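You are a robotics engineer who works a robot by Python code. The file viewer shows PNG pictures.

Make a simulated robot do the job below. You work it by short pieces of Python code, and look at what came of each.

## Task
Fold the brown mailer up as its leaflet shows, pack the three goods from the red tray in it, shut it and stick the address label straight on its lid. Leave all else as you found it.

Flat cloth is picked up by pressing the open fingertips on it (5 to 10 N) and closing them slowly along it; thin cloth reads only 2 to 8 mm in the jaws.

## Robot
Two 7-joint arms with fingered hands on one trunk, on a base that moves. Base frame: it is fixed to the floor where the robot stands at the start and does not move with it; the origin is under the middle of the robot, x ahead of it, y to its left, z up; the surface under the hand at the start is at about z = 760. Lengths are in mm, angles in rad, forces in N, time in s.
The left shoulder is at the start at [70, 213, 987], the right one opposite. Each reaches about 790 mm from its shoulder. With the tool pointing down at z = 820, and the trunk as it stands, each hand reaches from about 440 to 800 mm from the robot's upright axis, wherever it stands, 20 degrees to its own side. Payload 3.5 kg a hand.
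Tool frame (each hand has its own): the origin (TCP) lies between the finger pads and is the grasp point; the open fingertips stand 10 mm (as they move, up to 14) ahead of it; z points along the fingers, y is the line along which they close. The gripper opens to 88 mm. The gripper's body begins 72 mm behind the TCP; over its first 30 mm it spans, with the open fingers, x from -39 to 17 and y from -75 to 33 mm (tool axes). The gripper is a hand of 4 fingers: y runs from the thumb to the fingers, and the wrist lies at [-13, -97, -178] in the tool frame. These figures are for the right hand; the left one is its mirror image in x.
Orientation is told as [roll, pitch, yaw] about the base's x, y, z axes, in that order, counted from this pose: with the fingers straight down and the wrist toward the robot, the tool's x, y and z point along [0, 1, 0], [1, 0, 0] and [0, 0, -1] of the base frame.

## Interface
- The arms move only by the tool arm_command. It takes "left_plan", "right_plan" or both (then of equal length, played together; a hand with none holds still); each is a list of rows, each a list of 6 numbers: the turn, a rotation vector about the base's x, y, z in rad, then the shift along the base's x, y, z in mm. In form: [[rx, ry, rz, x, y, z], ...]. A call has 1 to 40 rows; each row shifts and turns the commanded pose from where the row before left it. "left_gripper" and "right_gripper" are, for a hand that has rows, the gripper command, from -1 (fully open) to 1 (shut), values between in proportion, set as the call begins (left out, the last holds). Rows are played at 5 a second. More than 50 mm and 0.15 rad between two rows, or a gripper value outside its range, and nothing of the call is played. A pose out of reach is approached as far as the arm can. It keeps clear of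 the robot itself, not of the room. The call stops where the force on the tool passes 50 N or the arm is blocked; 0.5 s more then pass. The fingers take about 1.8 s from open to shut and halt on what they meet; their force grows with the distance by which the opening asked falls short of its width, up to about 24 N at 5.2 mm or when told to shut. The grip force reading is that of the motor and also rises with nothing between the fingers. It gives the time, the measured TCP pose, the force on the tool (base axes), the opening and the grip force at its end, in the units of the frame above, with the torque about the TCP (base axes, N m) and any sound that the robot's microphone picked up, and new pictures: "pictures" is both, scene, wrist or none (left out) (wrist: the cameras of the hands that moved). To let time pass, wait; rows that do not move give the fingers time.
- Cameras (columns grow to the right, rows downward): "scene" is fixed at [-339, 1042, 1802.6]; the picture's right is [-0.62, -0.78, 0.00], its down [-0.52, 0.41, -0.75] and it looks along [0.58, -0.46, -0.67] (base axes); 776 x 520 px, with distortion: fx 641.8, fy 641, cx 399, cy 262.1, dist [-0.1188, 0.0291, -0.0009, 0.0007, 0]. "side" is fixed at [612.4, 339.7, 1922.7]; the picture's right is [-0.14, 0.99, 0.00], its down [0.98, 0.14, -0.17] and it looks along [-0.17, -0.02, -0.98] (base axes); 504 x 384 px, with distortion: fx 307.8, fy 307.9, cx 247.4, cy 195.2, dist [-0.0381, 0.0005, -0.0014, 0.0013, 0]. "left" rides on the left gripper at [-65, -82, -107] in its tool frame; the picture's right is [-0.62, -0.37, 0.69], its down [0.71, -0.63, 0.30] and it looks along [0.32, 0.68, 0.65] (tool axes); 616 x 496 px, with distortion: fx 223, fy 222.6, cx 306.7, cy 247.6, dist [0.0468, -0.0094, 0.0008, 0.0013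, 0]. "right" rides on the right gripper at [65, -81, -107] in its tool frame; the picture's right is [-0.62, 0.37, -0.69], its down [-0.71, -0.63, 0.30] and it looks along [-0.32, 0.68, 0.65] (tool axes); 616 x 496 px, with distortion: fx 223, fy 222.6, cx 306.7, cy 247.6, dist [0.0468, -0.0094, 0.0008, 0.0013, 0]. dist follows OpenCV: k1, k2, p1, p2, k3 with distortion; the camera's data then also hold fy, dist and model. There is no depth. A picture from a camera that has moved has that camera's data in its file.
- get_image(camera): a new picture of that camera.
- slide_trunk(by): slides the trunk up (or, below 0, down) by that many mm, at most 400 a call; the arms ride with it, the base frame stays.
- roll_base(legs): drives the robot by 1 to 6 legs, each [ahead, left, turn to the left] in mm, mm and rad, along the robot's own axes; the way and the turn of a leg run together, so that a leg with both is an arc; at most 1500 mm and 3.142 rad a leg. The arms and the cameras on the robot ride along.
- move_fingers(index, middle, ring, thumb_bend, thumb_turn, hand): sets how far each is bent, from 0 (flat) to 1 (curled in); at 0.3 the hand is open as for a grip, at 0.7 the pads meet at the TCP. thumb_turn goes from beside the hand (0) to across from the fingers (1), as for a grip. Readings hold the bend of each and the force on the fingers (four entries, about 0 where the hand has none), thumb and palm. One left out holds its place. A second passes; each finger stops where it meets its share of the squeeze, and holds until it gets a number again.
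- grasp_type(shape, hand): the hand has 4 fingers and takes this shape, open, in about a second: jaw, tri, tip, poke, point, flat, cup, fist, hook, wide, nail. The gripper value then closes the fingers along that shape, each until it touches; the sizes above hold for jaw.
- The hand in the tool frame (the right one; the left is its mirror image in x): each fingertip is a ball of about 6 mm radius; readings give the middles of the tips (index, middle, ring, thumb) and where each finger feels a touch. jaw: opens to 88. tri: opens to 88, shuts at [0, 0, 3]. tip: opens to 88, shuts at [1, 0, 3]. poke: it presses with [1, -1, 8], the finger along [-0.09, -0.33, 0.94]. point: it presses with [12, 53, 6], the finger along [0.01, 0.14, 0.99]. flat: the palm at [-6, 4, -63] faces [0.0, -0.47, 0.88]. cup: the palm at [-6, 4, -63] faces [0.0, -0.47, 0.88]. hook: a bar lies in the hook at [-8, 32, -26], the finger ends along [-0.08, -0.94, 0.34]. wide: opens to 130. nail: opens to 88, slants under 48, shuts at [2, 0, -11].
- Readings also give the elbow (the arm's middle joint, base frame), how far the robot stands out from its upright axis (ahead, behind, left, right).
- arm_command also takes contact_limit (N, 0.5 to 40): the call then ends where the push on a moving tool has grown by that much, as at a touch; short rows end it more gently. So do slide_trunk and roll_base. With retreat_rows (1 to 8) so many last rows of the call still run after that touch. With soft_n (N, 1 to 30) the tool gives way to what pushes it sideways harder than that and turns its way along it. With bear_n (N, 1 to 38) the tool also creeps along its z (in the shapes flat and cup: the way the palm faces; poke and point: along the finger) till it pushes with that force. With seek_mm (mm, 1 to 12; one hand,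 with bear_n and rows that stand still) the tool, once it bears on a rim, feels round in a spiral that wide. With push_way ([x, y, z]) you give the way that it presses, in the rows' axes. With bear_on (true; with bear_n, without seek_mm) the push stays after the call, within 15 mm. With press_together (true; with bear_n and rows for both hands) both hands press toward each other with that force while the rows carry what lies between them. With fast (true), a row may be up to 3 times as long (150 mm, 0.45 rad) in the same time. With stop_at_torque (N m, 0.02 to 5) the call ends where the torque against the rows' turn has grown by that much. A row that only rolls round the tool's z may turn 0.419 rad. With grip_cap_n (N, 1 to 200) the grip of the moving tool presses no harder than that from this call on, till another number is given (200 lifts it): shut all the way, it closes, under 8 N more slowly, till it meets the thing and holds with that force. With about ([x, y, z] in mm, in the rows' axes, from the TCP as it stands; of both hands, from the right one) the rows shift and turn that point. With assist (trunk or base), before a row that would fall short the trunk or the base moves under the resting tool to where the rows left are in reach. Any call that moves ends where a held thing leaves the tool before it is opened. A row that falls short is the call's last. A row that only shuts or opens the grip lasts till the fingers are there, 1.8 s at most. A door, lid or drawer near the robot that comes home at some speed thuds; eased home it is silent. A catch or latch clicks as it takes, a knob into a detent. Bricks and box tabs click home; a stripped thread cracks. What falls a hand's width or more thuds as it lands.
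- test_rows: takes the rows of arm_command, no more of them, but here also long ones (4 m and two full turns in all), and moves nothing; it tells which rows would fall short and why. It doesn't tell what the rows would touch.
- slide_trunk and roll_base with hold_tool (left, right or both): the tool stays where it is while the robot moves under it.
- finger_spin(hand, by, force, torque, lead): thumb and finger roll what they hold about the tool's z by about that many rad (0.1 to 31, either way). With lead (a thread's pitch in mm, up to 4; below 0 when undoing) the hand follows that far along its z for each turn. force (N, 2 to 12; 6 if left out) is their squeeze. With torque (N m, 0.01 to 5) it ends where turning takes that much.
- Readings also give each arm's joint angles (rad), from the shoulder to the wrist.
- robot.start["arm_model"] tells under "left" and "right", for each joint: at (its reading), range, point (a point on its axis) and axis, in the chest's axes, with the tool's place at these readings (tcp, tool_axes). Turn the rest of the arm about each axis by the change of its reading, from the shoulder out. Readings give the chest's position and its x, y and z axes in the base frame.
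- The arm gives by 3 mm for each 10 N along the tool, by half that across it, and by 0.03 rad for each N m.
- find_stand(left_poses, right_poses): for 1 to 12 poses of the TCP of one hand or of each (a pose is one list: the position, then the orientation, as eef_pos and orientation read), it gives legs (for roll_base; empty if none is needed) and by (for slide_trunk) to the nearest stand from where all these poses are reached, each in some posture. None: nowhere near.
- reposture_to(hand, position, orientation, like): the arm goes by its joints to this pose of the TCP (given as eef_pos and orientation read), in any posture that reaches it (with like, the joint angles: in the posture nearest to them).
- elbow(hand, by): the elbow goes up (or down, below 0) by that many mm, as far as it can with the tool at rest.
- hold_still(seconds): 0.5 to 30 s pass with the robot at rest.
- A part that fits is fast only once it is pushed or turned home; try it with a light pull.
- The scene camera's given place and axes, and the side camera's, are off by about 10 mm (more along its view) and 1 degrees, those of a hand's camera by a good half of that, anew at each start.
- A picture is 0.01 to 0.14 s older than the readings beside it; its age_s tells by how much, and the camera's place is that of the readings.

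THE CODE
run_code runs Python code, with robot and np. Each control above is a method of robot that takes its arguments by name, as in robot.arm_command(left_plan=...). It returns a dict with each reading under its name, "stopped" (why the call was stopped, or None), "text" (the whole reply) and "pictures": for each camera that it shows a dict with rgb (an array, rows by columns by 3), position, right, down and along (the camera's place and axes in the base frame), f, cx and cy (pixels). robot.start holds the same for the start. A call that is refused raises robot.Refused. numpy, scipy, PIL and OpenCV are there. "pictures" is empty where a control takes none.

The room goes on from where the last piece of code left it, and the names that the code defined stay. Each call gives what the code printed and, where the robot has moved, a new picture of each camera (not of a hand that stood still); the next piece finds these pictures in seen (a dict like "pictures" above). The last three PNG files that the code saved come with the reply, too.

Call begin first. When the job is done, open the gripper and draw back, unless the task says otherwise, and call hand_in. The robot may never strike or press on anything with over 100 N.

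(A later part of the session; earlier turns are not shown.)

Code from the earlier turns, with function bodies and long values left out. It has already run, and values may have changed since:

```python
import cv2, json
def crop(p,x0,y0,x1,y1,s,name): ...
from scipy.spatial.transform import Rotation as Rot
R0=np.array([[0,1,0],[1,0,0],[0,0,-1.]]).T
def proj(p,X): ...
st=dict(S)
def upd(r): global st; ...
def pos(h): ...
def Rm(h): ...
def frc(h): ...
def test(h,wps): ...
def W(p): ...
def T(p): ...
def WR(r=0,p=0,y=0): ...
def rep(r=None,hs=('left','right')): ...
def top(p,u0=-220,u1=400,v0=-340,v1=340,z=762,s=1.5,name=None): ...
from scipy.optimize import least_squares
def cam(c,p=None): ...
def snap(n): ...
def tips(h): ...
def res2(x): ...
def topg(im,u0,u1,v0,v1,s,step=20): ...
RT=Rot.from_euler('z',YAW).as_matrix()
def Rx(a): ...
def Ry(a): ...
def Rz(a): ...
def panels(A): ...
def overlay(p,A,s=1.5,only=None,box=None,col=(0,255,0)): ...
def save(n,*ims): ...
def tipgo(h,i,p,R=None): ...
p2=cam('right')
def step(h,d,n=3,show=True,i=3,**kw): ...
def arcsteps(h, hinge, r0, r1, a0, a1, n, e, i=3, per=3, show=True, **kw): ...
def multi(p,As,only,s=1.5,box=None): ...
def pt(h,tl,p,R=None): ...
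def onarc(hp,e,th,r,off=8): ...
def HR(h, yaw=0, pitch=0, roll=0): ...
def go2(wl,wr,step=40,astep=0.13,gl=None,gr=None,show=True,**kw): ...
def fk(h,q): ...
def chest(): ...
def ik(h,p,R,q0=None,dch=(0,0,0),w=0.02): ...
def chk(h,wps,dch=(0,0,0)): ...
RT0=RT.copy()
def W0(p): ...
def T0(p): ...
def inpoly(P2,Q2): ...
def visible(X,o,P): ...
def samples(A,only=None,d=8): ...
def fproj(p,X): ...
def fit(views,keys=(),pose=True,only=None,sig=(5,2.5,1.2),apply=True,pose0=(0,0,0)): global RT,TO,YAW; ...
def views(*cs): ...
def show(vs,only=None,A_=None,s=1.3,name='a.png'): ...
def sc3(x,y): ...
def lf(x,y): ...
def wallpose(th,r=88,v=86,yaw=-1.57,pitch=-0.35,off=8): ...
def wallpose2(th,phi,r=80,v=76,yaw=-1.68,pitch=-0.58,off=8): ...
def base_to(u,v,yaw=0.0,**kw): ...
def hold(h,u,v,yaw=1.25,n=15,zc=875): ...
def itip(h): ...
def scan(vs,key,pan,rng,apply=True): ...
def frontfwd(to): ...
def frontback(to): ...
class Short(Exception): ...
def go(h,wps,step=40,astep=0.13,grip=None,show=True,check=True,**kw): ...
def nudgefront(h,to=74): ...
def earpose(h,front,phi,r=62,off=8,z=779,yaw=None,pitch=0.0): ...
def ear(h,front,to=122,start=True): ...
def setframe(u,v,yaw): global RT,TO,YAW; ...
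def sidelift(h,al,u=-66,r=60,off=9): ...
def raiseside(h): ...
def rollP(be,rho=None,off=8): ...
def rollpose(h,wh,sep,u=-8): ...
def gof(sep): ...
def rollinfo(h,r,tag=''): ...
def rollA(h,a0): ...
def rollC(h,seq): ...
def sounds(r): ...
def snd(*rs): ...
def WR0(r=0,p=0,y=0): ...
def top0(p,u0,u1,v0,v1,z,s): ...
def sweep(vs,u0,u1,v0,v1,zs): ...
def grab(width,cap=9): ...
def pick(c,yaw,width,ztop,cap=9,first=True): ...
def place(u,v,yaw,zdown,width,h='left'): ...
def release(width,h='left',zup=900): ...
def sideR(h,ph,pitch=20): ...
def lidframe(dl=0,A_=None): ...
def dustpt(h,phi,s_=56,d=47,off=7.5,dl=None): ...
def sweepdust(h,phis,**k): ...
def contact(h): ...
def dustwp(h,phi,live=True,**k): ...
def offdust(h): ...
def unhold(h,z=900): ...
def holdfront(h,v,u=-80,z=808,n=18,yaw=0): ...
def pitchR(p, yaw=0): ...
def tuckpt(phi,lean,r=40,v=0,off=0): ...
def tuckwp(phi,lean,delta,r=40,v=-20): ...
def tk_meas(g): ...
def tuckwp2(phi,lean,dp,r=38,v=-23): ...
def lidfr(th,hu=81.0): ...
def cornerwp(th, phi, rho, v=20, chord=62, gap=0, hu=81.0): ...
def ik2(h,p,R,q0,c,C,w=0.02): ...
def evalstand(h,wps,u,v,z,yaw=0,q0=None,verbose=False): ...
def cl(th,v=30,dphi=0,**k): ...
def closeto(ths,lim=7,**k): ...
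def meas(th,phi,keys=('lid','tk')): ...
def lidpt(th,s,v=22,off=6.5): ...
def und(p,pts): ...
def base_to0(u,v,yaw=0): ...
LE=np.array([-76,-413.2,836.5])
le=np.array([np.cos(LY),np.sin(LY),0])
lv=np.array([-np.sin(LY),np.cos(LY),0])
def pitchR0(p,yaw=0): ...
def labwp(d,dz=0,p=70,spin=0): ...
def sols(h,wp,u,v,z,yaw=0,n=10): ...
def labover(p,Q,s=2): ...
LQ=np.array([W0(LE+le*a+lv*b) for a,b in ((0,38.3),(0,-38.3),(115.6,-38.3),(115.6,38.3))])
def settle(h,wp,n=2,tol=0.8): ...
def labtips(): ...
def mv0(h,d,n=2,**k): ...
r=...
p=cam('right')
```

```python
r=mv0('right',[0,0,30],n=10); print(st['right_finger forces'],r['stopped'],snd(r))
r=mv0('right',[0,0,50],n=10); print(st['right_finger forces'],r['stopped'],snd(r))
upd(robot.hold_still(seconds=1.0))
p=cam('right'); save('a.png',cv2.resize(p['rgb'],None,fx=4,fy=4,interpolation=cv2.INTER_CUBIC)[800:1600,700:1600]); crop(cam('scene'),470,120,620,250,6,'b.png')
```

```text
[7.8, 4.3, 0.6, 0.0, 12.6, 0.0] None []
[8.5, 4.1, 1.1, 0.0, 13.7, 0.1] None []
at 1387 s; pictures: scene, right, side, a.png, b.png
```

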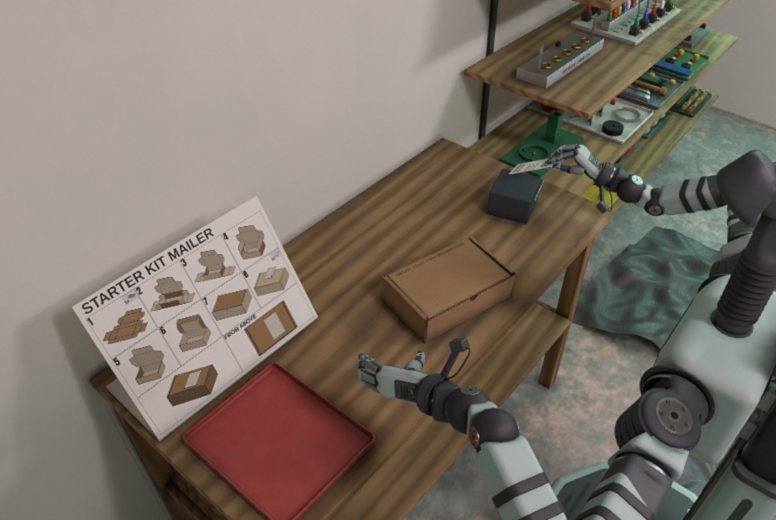

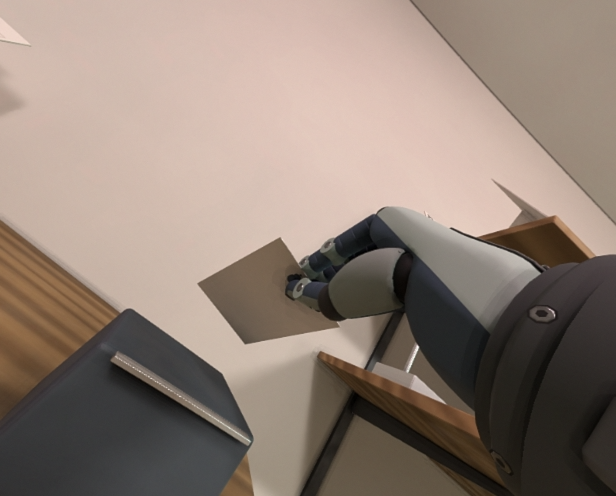

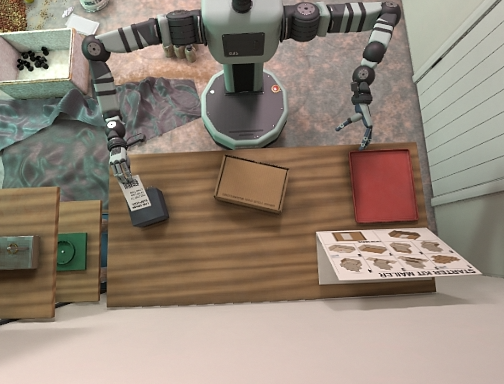

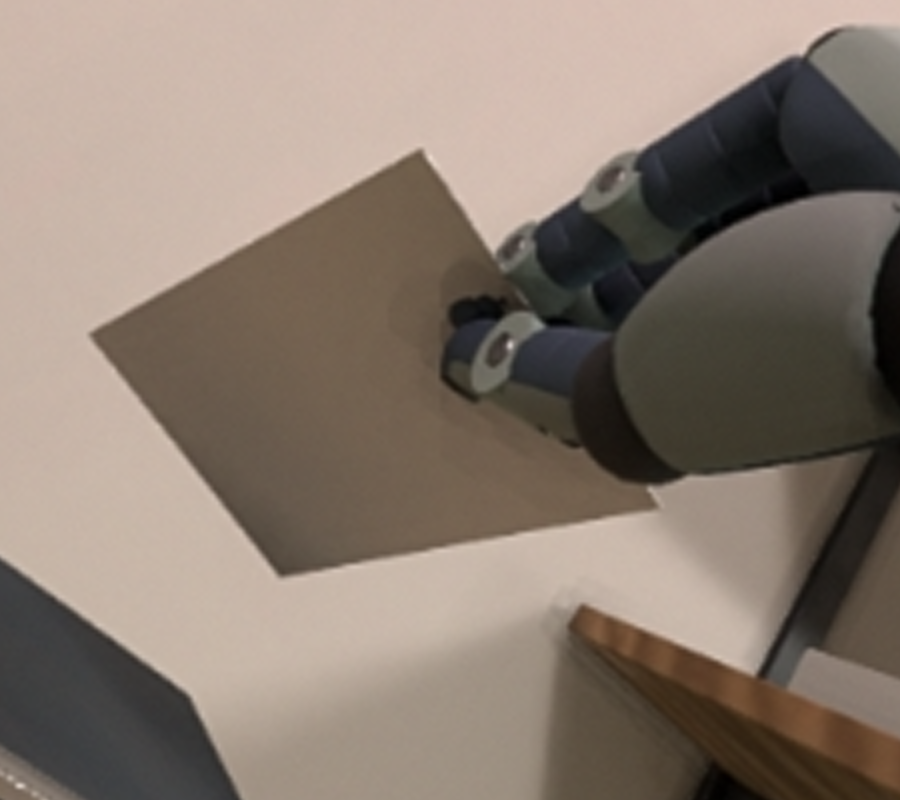

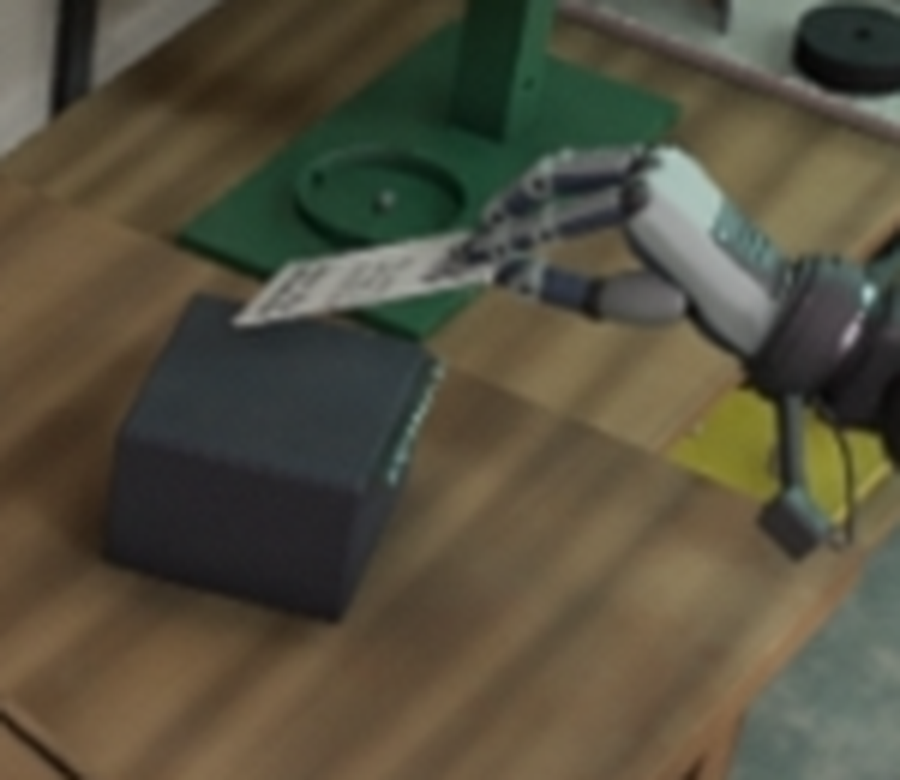

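```python
LM=np.array([(0,38.3,0),(115.6,38.3,0),(115.6,-38.3,0),(0,-38.3,0)])  # near-left, far-left, far-right, near-right
def labpose(obs,o0,R0_):
    def f(x):
        R=Rot.from_rotvec(x[3:]).as_matrix()@R0_; X=o0+x[:3]+LM@R.T
        return np.concatenate([(proj(p,X[i])[0]-np.array(uv))*w for p,i,uv,w in obs])
    s=least_squares(f,np.zeros(6),x_scale=[1,1,1,.01,.01,.01]); R=Rot.from_rotvec(s.x[3:]).as_matrix()@R0_; print('res',s.fun.round(1)); return o0+s.x[:3],R
px=[(422,148),(90,335),(281,577),(660,508)]
obs=[(p,i,((x+700+.5)/4-.5,(y+800+.5)/4-.5),1) for i,(x,y) in enumerate(px)]
Rh=Rm('right'); o,R=labpose(obs,pos('right')-Rh[:,2]*10,np.c_[Rh[:,2],Rh[:,0],Rh[:,1]])
LoT,LRT=Rh.T@(o-pos('right')),Rh.T@R
print('in tool',LoT.round(1),LRT.round(3)); print('table ypr',Rot.from_matrix(RT0.T@R).as_euler('ZYX').round(3),[T0(x) for x in o+LM@R.T])
```

```text
res [-0.1  0.1  0.1 -0.2 -0.1  0.1  0.1 -0.1]
in tool [-3.1  2.4 -9. ] [[ 0.   1.  -0.2]
 [-0.1  0.2  1. ]
 [ 1.   0.   0.1]]
table ypr [0.3 0.5 0.2] [array([ -84.2, -377.9,  937.6]), array([  15.4, -349.1,  886.6]), array([  29.9, -423.1,  873.1]), array([ -69.7, -451.9,  924.2])]
at 1387 s; pictures: none, as the robot has not moved
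```

```python
ZL=836.4
def layR(al,dz=0,far=(55.8,-20.7),dp=0,yaw=0,roll=0):
    # hand pose for label inclined al deg with far edge at 'far', dz above lid; dp: extra hand pitch about the pinch
    Rl=RT@Rot.from_euler('ZYX',[yaw,np.radians(al),roll]).as_matrix(); o=W([far[0],far[1],ZL+dz])-Rl[:,0]*115.6
    Rh=Rl@LRT.T; p=o-Rh@LoT; c=p+Rh[:,2]*3; Rd=Rot.from_rotvec(-RT[:,1]*np.radians(dp)).as_matrix(); Rh=Rd@Rh
    return (c-Rh[:,2]*3,Rh)
def pinR(tilt=35): return RT@Rot.from_euler('y',-np.radians(tilt)).as_matrix()@Rot.from_euler('z',-1.57+0.11).as_matrix()@R0
def pinwp(dz=0,u=49,v=-20.7,tilt=35): return pt('left',[-2.5,0,3],[u,v,ZL+1.8+5.5+dz],pinR(tilt))
wr=[layR(28,30),layR(28,0),layR(15,0,dp=-18)]; wl=[pinwp(40),pinwp(0)]
print([T(w[0]) for w in wr],[Rot.from_matrix(RT.T@w[1]@R0.T).as_euler('ZYX').round(2) for w in wr])
c0,C0=chest(); hd=st['robot x, y, heading'][2]; print(T(c0),st['right_joint angles'],st['left_joint angles'])
for u in (-590,-640):
  for v in (60,130,200):
    for yw in (-0.2,0.1):
        print((u,v,yw),T0(W([u,v,0]))[:2],'R',evalstand('right',wr,u,v,990,yw),'L',evalstand('left',wl,u,v,990,yw))
```

```text
[array([-39.1, -18. , 914.5]), array([-39.1, -18. , 884.5]), array([-47.2, -18. , 862.8])] [array([ 0.5, -1.1, -0.4]), array([ 0.5, -1.1, -0.4]), array([ 0.4, -1.1, -0.4])]
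[-577.1 -171.1  978.8] [2.215, 1.318, 0.307, 1.651, -0.937, 0.026, -1.477] [1.829, 1.717, 1.656, 2.3, 0.747, 0.372, 0.096]
(-590, 60, -0.2) [-611.8  220.2] R (0, np.float64(0.0), array([0.1, 0.1, 0.1])) L (0, np.float64(0.0), array([0.8, 0.8]))
(-590, 60, 0.1) [-611.8  220.2] R (3, np.float64(0.09), array([0., 0., 0.])) L (0, np.float64(0.0), array([0.3, 0.4]))
(-590, 130, -0.2) [-593.   287.6] R (0, np.float64(0.0), array([0.3, 0.3, 0.3])) L (0, np.float64(0.0), array([0.6, 0.6]))
(-590, 130, 0.1) [-593.   287.6] R (0, np.float64(0.0), array([0., 0., 0.])) L (0, np.float64(0.0), array([0.1, 0.1]))
(-590, 200, -0.2) [-574.1  355. ] R (0, np.float64(0.0), array([0.4, 0.4, 0.5])) L (0, np.float64(0.0), array([0.4, 0.4]))
(-590, 200, 0.1) [-574.1  355. ] R (0, np.float64(0.0), array([0.2, 0.2, 0.2])) L (9, np.float64(0.15), array([0., 0.]))
(-640, 60, -0.2) [-660.   233.7] R (0, np.float64(0.0), array([0.3, 0.3, 0.3])) L (0, np.float64(0.0), array([0.7, 0.7]))
(-640, 60, 0.1) [-660.   233.7] R (0, np.float64(0.0), array([0., 0., 0.])) L (0, np.float64(0.0), array([0.1, 0.2]))
(-640, 130, -0.2) [-641.1  301.1] R (0, np.float64(0.0), array([0.4, 0.4, 0.4])) L (0, np.float64(0.0), array([0.5, 0.5]))
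(-640, 130, 0.1) [-641.1  301.1] R (0, np.float64(0.0), array([0.3, 0.3, 0.3])) L (6, np.float64(0.1), array([0., 0.]))
(-640, 200, -0.2) [-622.3  368.5] R (0, np.float64(0.0), array([0.5, 0.5, 0.5])) L (0, np.float64(0.0), array([0.2, 0.2]))
(-640, 200, 0.1) [-622.3  368.5] R (0, np.float64(0.0), array([0.4, 0.4, 0.4])) L (24, np.float64(0.29), array([0., 0.]))
at 1387 s; pictures: none, as the robot has not moved
```

```python
r=mv0('right',[-10,0,25],n=5)
r=base_to(-620,140,-0.2); rep(r)
wr=[layR(26,75),layR(28,30)]
print(T(pos('right')),T(pos('left')))
test('right',wr+[layR(28,0),layR(15,0,dp=-18)]); test('left',[pinwp(110,u=60,v=120),pinwp(60),pinwp(0)])
```

```text
base [-621.5  145.5    0. ] -0.199 None
left pT [-72.  374.6 947. ] oT [-1.131, 0.0, 0.607] FT [-0.3 -0.   0.3] w 80.0 ff [0.0, 0.1, 0.0, 0.0, 0.0, 0.0]
right pT [-132.3 -367.9  950.3] oT [-0.015, -1.217, 0.085] FT [-0.   0.2 -0.2] w 0.2 ff [8.1, 4.0, 0.7, 0.0, 12.5, 0.1]
[-132.3 -367.9  950.3] [-72.  374.6 947. ]
every row is in reach
right fingertips at the last pose, as now bent (base frame): [[343.0, 310.0, 864.0], [341.0, 295.0, 865.0], [337.0, 282.0, 868.0], [337.0, 304.0, 859.0]]
every row is in reach
left fingertips at the last pose, as now bent (base frame): [[431.0, 247.0, 846.0], [443.0, 247.0, 853.0], [453.0, 247.0, 864.0], [434.0, 347.0, 844.0]]
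at 1395 s; pictures: scene, right, left, side
```

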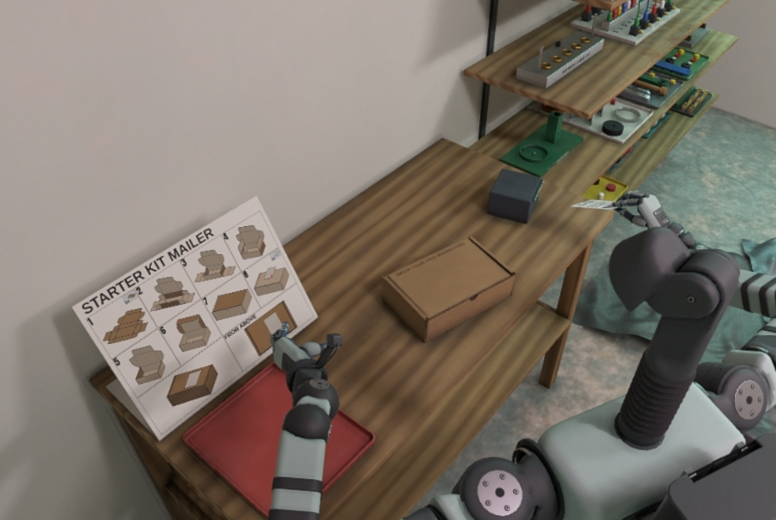

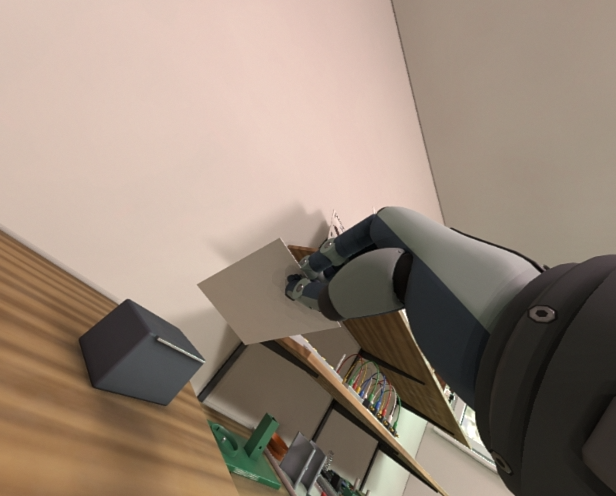

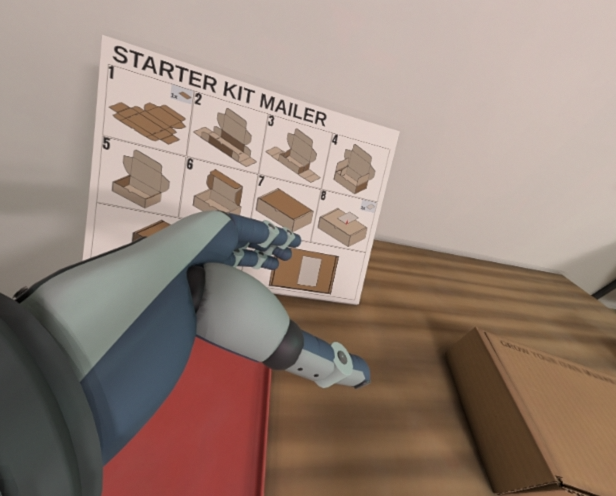

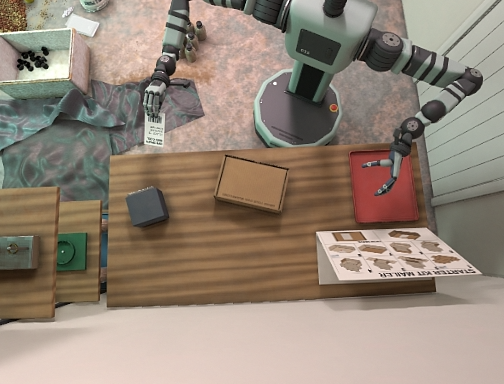

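```python
go('left',[(W([-20,200,960]),pinR(20)),(W([70,110,900]),WR(0,0,-0.5))],step=30,grip=gof(45)); upd(robot.hold_still(seconds=0.8)); p1=cam('left')
go('left',[(W([130,0,930]),pinR(20))],step=30); upd(robot.hold_still(seconds=0.8)); p2=cam('left')
print(T(p1['position']),T(p2['position']))
def lidtop(p,s=3.3,z=836): 
    im=topg(top(p,-100,100,-140,140,z,s),-100,100,-140,140,s); return im
save('a.png',lidtop(p1),lidtop(p2))
```

```text
left pT [ 68.8 109.9 901.5] oT [-0.002, -0.002, -0.498] FT [-0.3  0.6  1. ] w 30.4 ff [0.1, 0.1, 0.0, 0.0, 0.1, 0.1]
Traceback (most recent call last):
  File "code151", line 2, in <module>
    go('left',[(W([130,0,930]),pinR(20))],step=30); upd(robot.hold_still(seconds=0.8)); p2=cam('left')
    ~~^^^^^^^^^^^^^^^^^^^^^^^^^^^^^^^^^^^^^^^^^^^^
  File "code51", line 7, in go
    if 'every row is in reach' not in t: raise Short(t.split('\n')[0])
                                         ^^^^^^^^^^^^^^^^^^^^^^^^^^^^^
Short: left hand would fall short: row 3, 4 (row 3: the arm is stretched; short by 20.0 mm and 0.157 rad; no clear posture reaches the last pose from here; it does with the base 100.0 mm ahead and 0.0 to the left; with assist the robot looks for a place from which the rows are in reach)
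at 1404 s; pictures: scene, left, side
```

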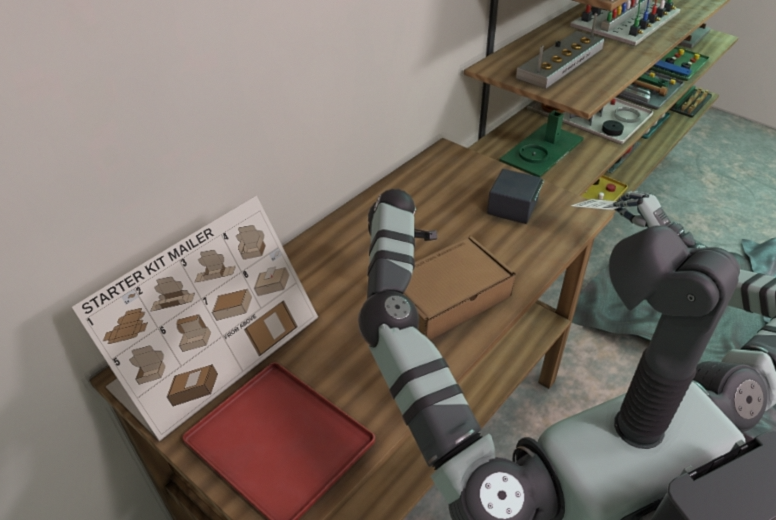

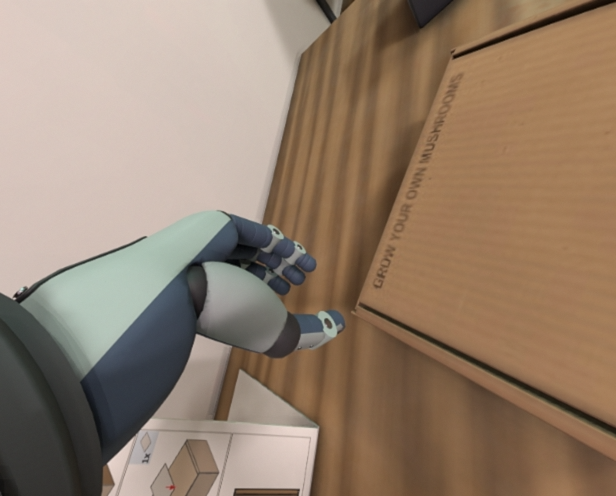

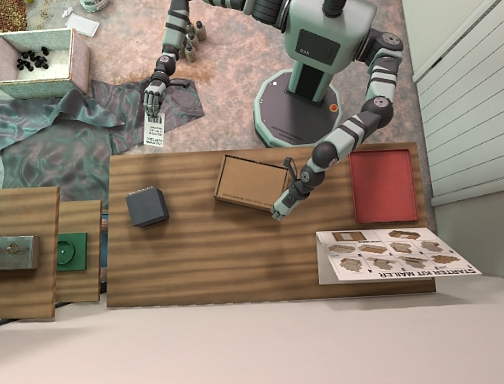

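```python
go('left',[(W([20,90,930]),WR(0,0,-0.6))],step=30); upd(robot.hold_still(seconds=0.8)); p2=cam('left')
print(T(p1['position']),T(p2['position']))
def lidtop(p,s=3.3,z=836): 
    im=topg(top(p,-100,100,-140,140,z,s),-100,100,-140,140,s); return im
save('a.png',lidtop(p1),lidtop(p2))
```

```text
left pT [ 21.7  91.2 930.8] oT [0.0, -0.001, -0.596] FT [ 0.7 -0.5  1.3] w 30.4 ff [0.0, 0.0, 0.1, 0.0, 0.0, 0.0]
[ -30.    92.1 1009.3] [ -80.    82.4 1037.6]
at 1406 s; pictures: scene, left, side, a.png
```

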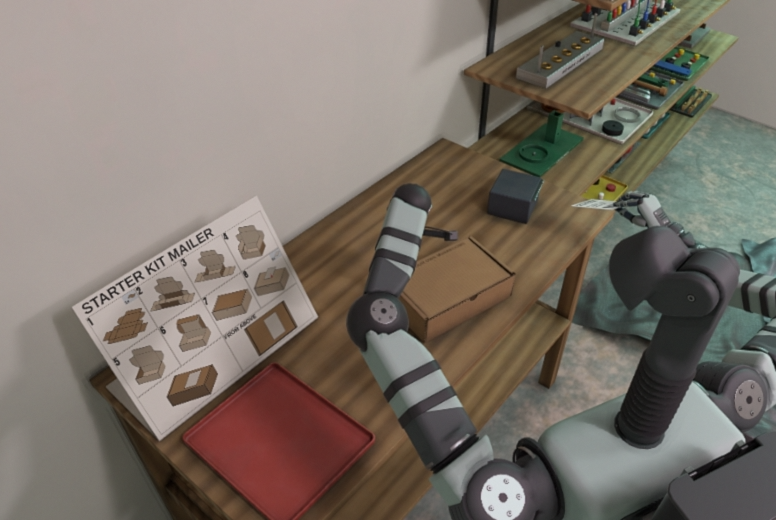

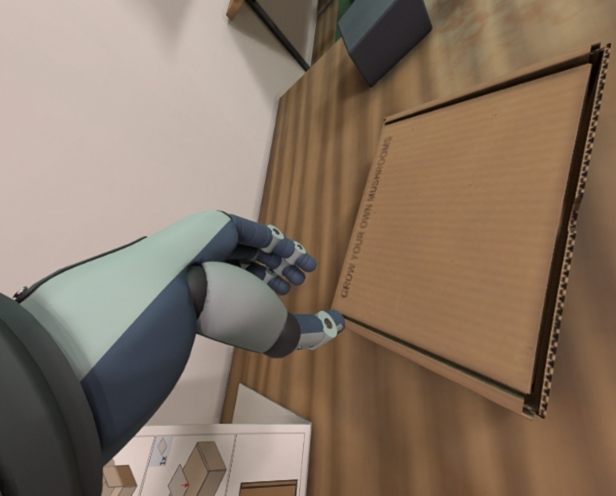

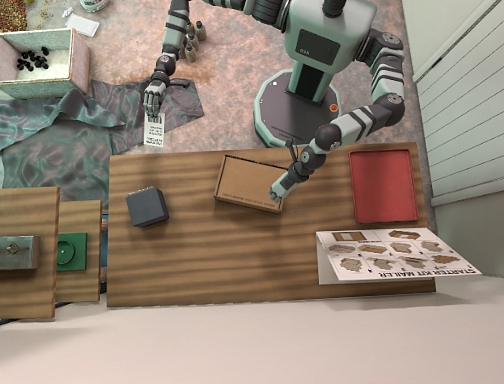

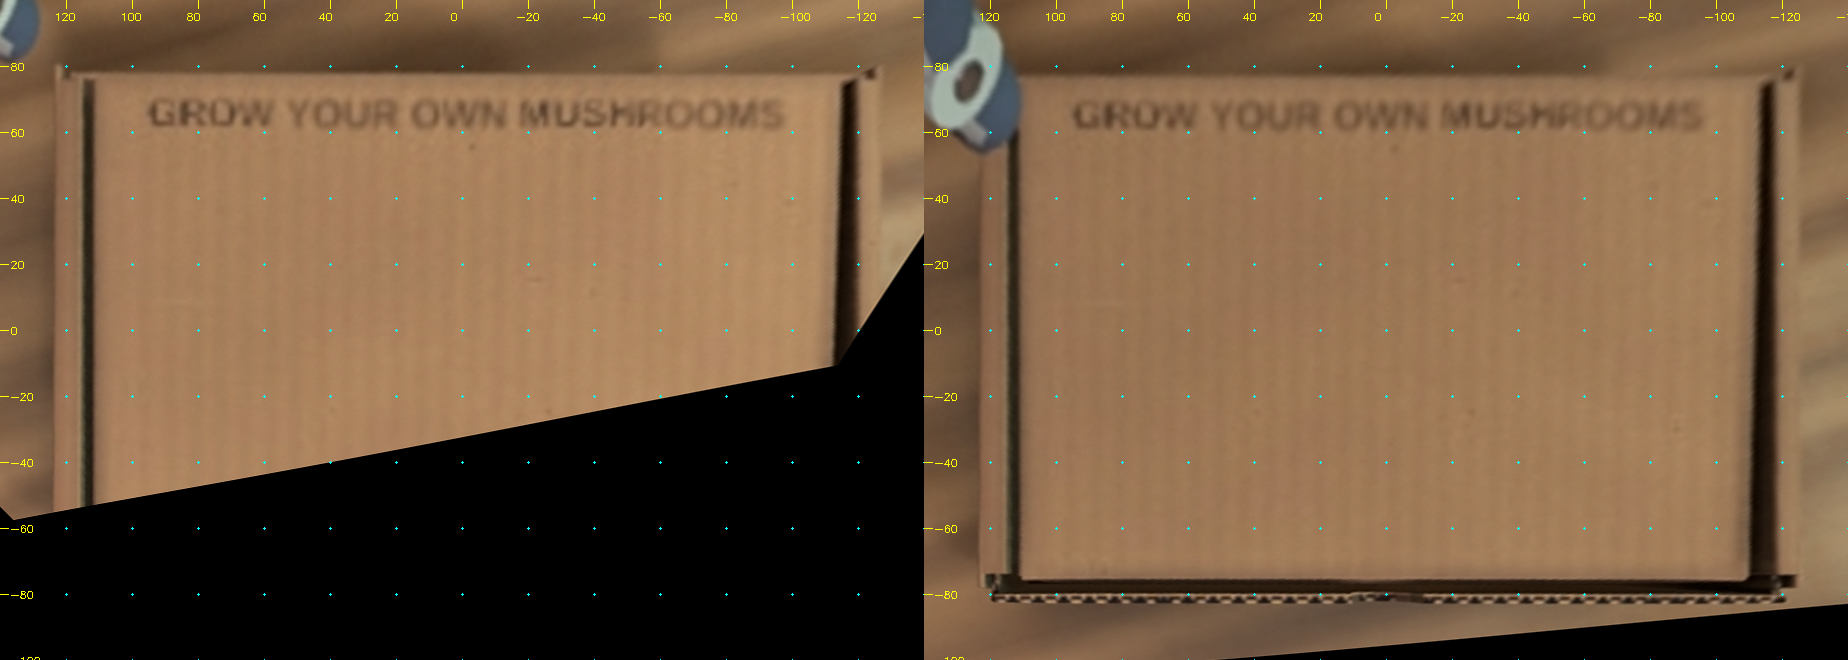

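```python
ZL=835.4; FAR=(56.8,-21)
go('left',[(W([40,90,935]),pinR(30)),pinwp(70,u=70,v=40)],step=30)
go('right',[(W([-100,-200,955]),None),layR(26,70,far=FAR),layR(26,25,far=FAR)],step=16,astep=0.05); settle('right',layR(26,25,far=FAR))
def labQ():
    Rh=Rm('right'); return pos('right')+Rh@LoT+LM@(Rh@LRT).T
pr=cam('right'); pl=cam('left'); save('a.png',labover(pr,labQ(),3)[550:1150,450:1200],labover(pl,labQ(),2)[200:900,400:1232]); print([T(x) for x in labQ()],st['right_joint angles'])
```

```text
left pT [ 72.3  40.3 915.4] oT [0.603, -0.059, -1.48] FT [-0.8 -1.   0.4] w 30.4 ff [0.0, 0.0, 0.1, 0.0, 0.1, 0.0]
right pT [-40.5 -16.6 908.7] oT [-0.474, -1.172, 0.521] FT [-0.1 -0.8  1.1] w 0.2 ff [7.5, 3.5, 1.0, 0.0, 12.0, 0.0]
err [1.6 0.2 0. ]
[array([-45.7,  17.4, 911. ]), array([ 58.2,  17.8, 860.4]), array([ 58.6, -58.8, 860.5]), array([-45.3, -59.2, 911.2])] [1.595, 0.511, 0.888, 1.883, -1.3, 0.815, -2.375]
at 1417 s; pictures: scene, right, left, side, a.png
```

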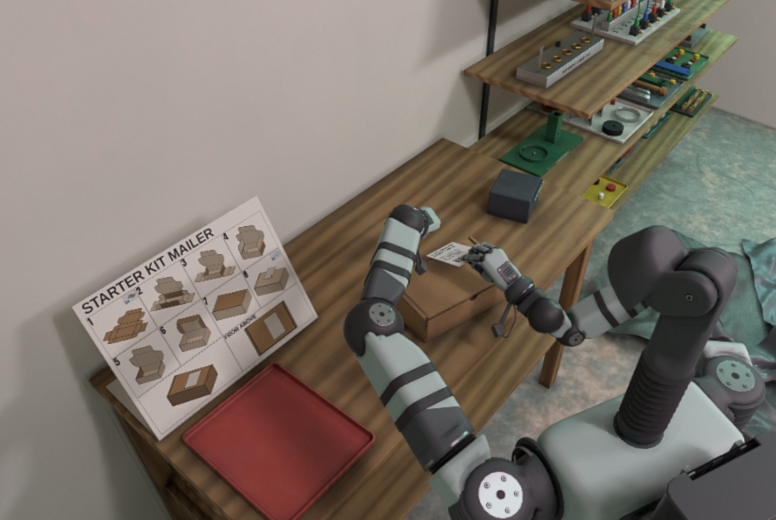

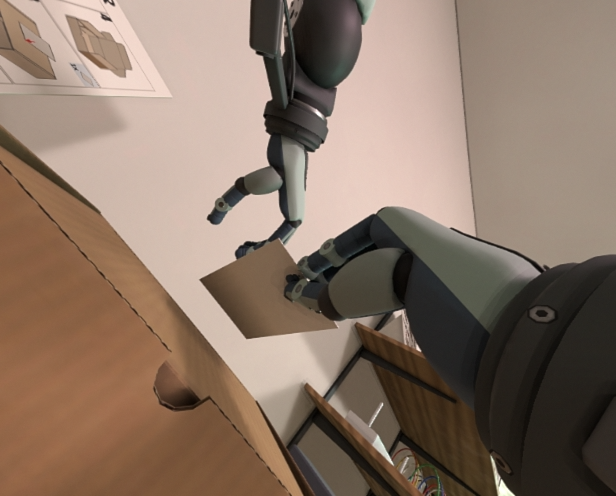

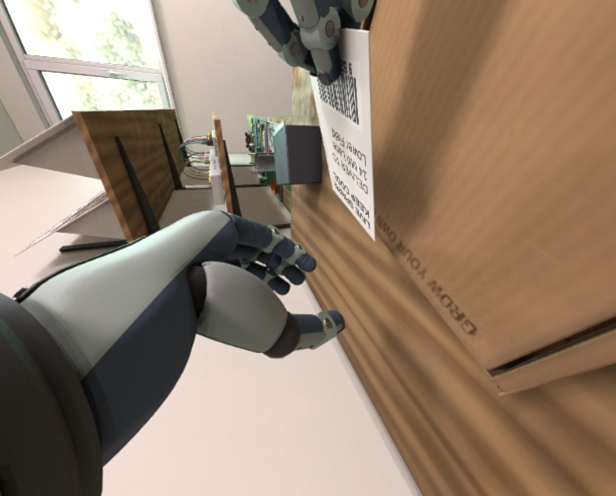

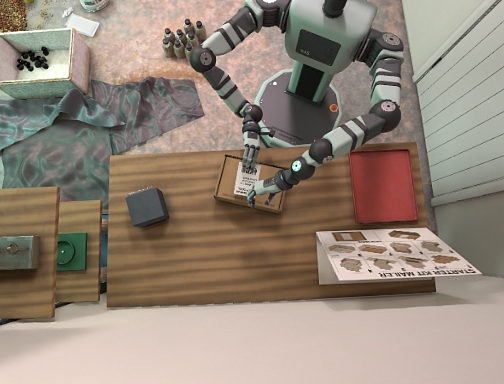

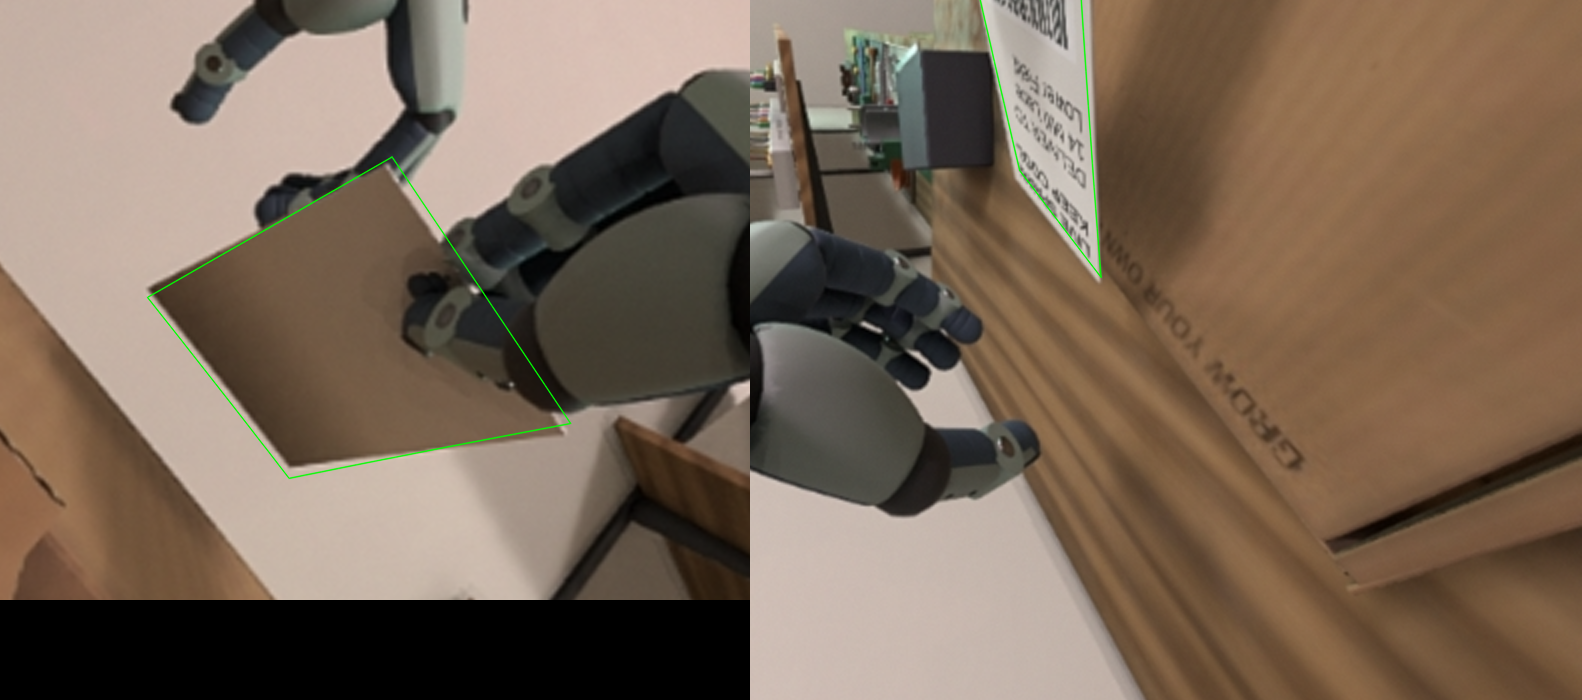

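```python
def relab(obs):
    global LoT,LRT
    Rh=Rm('right'); o,R=labpose(obs,pos('right')+Rh@LoT,Rh@LRT); LoT,LRT=Rh.T@(o-pos('right')),Rh.T@R
    print('in tool',LoT.round(1),'box ypr',np.degrees(Rot.from_matrix(RT.T@R).as_euler('ZYX')).round(1),[T(x) for x in o+LM@R.T])
obs=[(pr,i,((x+450+.5)/3-.5,(y+550+.5)/3-.5),1) for i,(x,y) in enumerate([(386,165),(149,289),(289,467),(565,433)])]
obs+=[(pl,1,((751+.5)/2-.5,(482+.5)/2-.5),0.6),(pl,2,((664+.5)/2-.5,(378+.5)/2-.5),0.6),(pl,0,(369,30),0.4)]
relab(obs)
go('right',[layR(23,4,far=FAR)],step=6,astep=0.04,show=False); settle('right',layR(23,3,far=FAR),n=1)
pr=cam('right'); pl=cam('left'); save('a.png',labover(pr,labQ(),3)[550:1150,450:1200],labover(pl,labQ(),2)[0:700,400:1232]); print([T(x) for x in labQ()],st['right_finger forces'])
```

```text
res [-0.   0.3 -0.3  0.1  0.  -0.  -0.4 -0.4 -0.7 -0.   0.3 -0.2 -0.2 -0.4]
in tool [-3.4 -0.2 -8.4] box ypr [ 1.6 23.5 -0.7] [array([-47. ,  16.6, 908.1]), array([ 59. ,  19.5, 862. ]), array([ 61.4, -57.1, 862.8]), array([-44.6, -59.9, 908.9])]
err [ 1.3 -1.1 -1.3]
[array([-48.1,  16.2, 882.3]), array([ 58.2,  15.9, 837.1]), array([ 58. , -60.7, 837. ]), array([-48.4, -60.4, 882.2])] [8.3, 2.9, 1.5, 0.0, 12.6, 0.0]
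at 1421 s; pictures: scene, right, side, a.png
```

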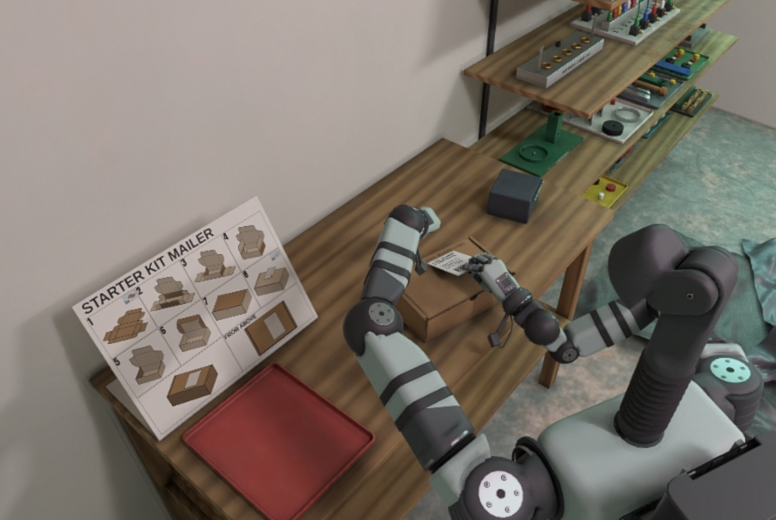

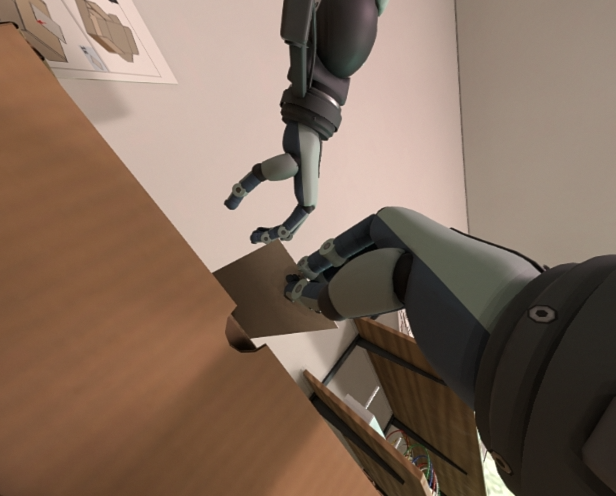

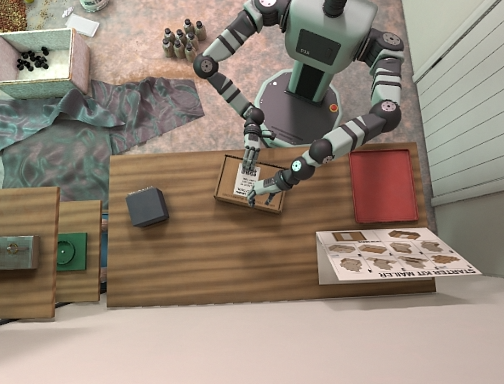

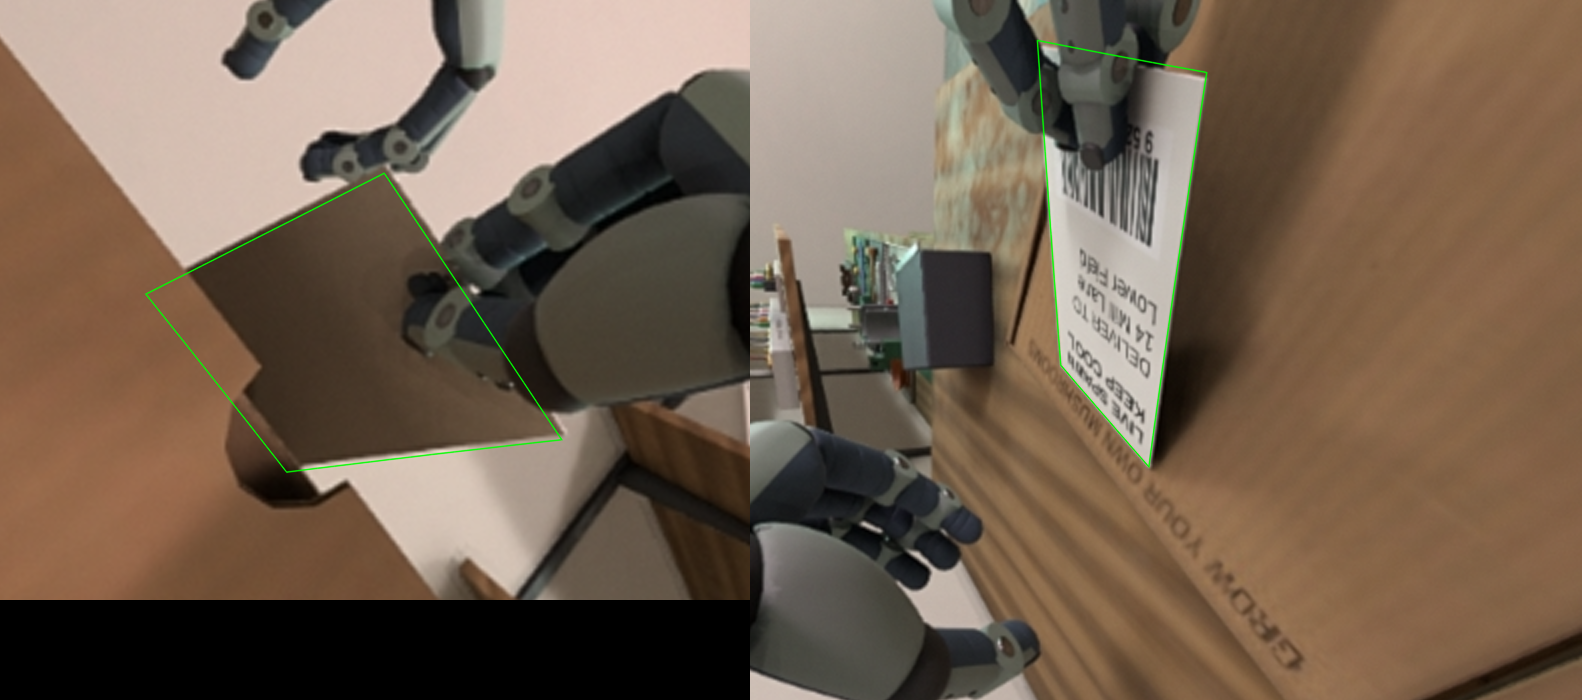

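```python
r=go('right',[layR(20,0,far=FAR,dp=-6),layR(16,0,far=FAR,dp=-14)],step=2,astep=0.025,contact_limit=3)
print(st['left_fingertips'])
def pinwp(dz=0,u=48.5,v=-21,tilt=30):
    t=np.array(st['left_fingertips']); return pt('left',(t[0]+t[3])/2,[u,v,ZL+2.5+6+dz],pinR(tilt))
go('left',[pinwp(35,u=55),pinwp(10)],step=12,show=False); settle('left',pinwp(10),n=1); print(tips('left'))
pr=cam('right'); pl=cam('left'); save('a.png',lidtop(pl,z=835.5),cv2.resize(pl['rgb'],None,fx=1.5,fy=1.5)); print(st['right_finger forces'])
```

```text
right pT [-44.9 -16.7 867.7] oT [-0.355, -1.074, 0.389] FT [-0.3 -0.1  1. ] w 0.2 ff [10.2, 2.7, 1.6, 0.1, 14.3, 0.0]
[[-5.7, 22.1, 4.7], [8.2, 21.8, 2.9], [23.1, 22.6, 1.0], [0.0, -22.6, 2.9]]
err [-0.3  0.4 -0.6]
[[ 48.5 -43.1 852.2]
 [ 59.5 -41.2 860.7]
 [ 71.4 -40.4 869.8]
 [ 48.1   2.  854.4]]
[11.1, 1.5, 2.1, 0.0, 14.6, 0.0]
at 1426 s; pictures: scene, right, left, side, a.png
```

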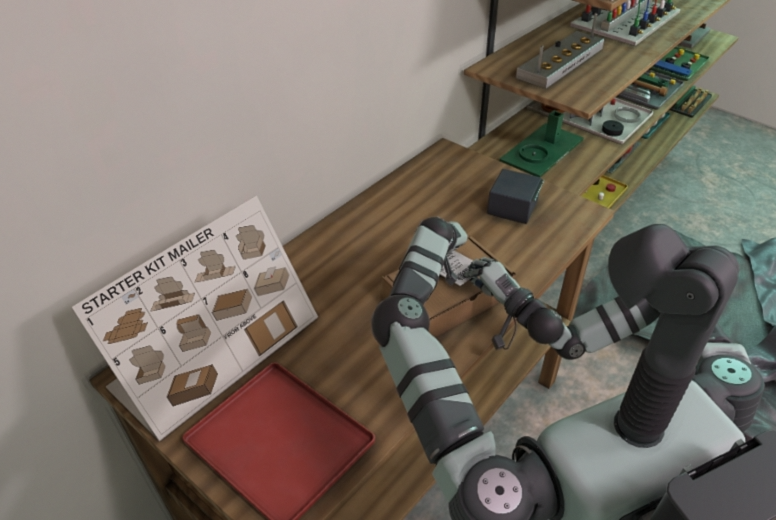

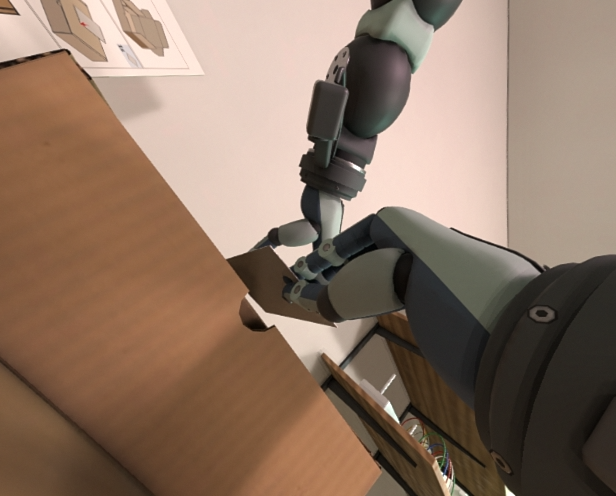

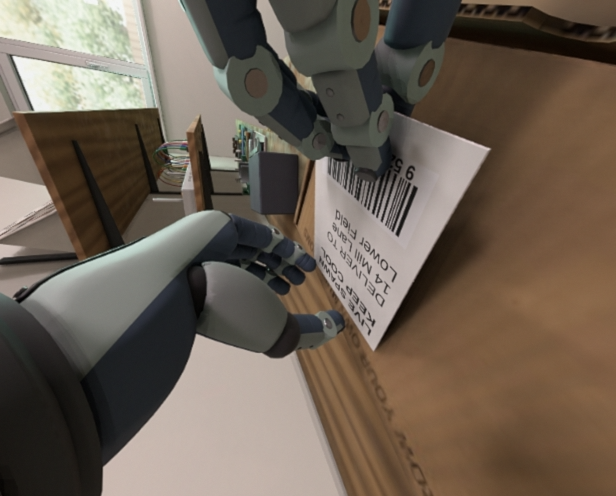

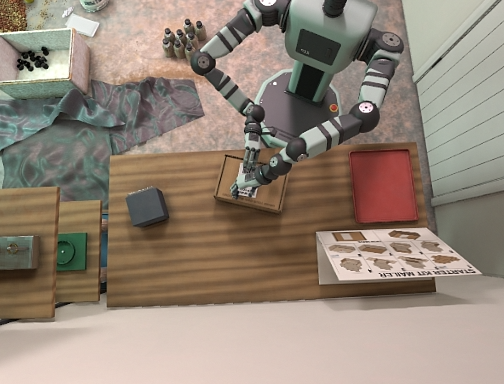

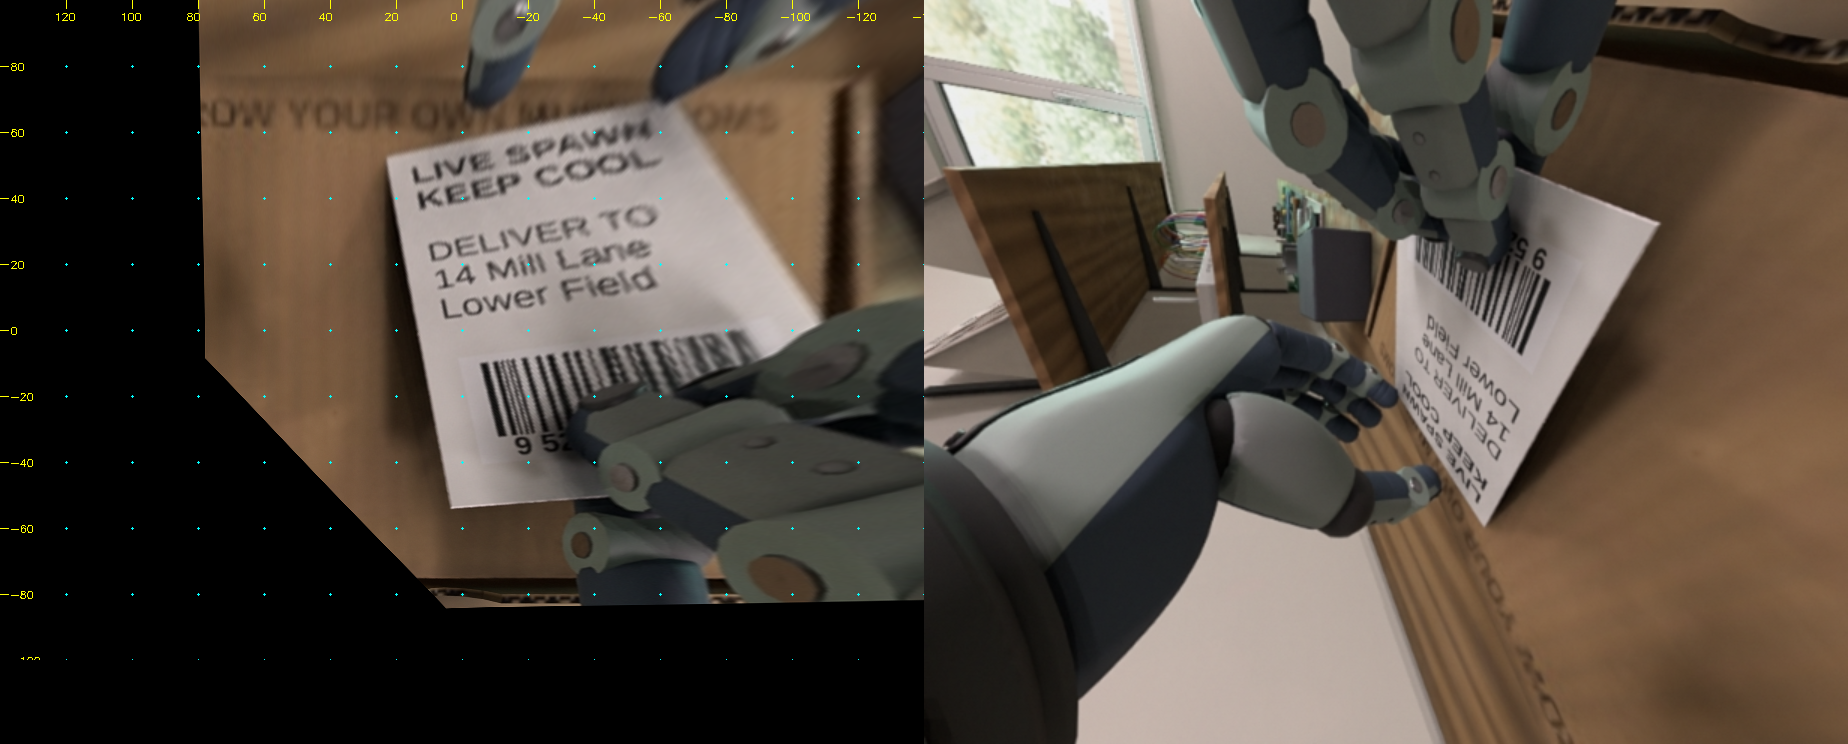

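```python
save('a.png',cv2.resize(pl['rgb'],None,fx=4,fy=4,interpolation=cv2.INTER_CUBIC)[400:1500,1100:2050],cv2.resize(pr['rgb'],None,fx=4,fy=4,interpolation=cv2.INTER_CUBIC)[850:1450,850:1450])
print(T(pl['position']),T(pr['position']),tips('right'))
```

```text
[-67.7  50.5 914.3] [-193.    33.1  827.2] [[-42.7  -9.6 865.4]
 [-41.6 -26.2 869.5]
 [-45.  -40.1 869.6]
 [-46.5 -17.9 860. ]]
at 1426 s; pictures: a.png
```

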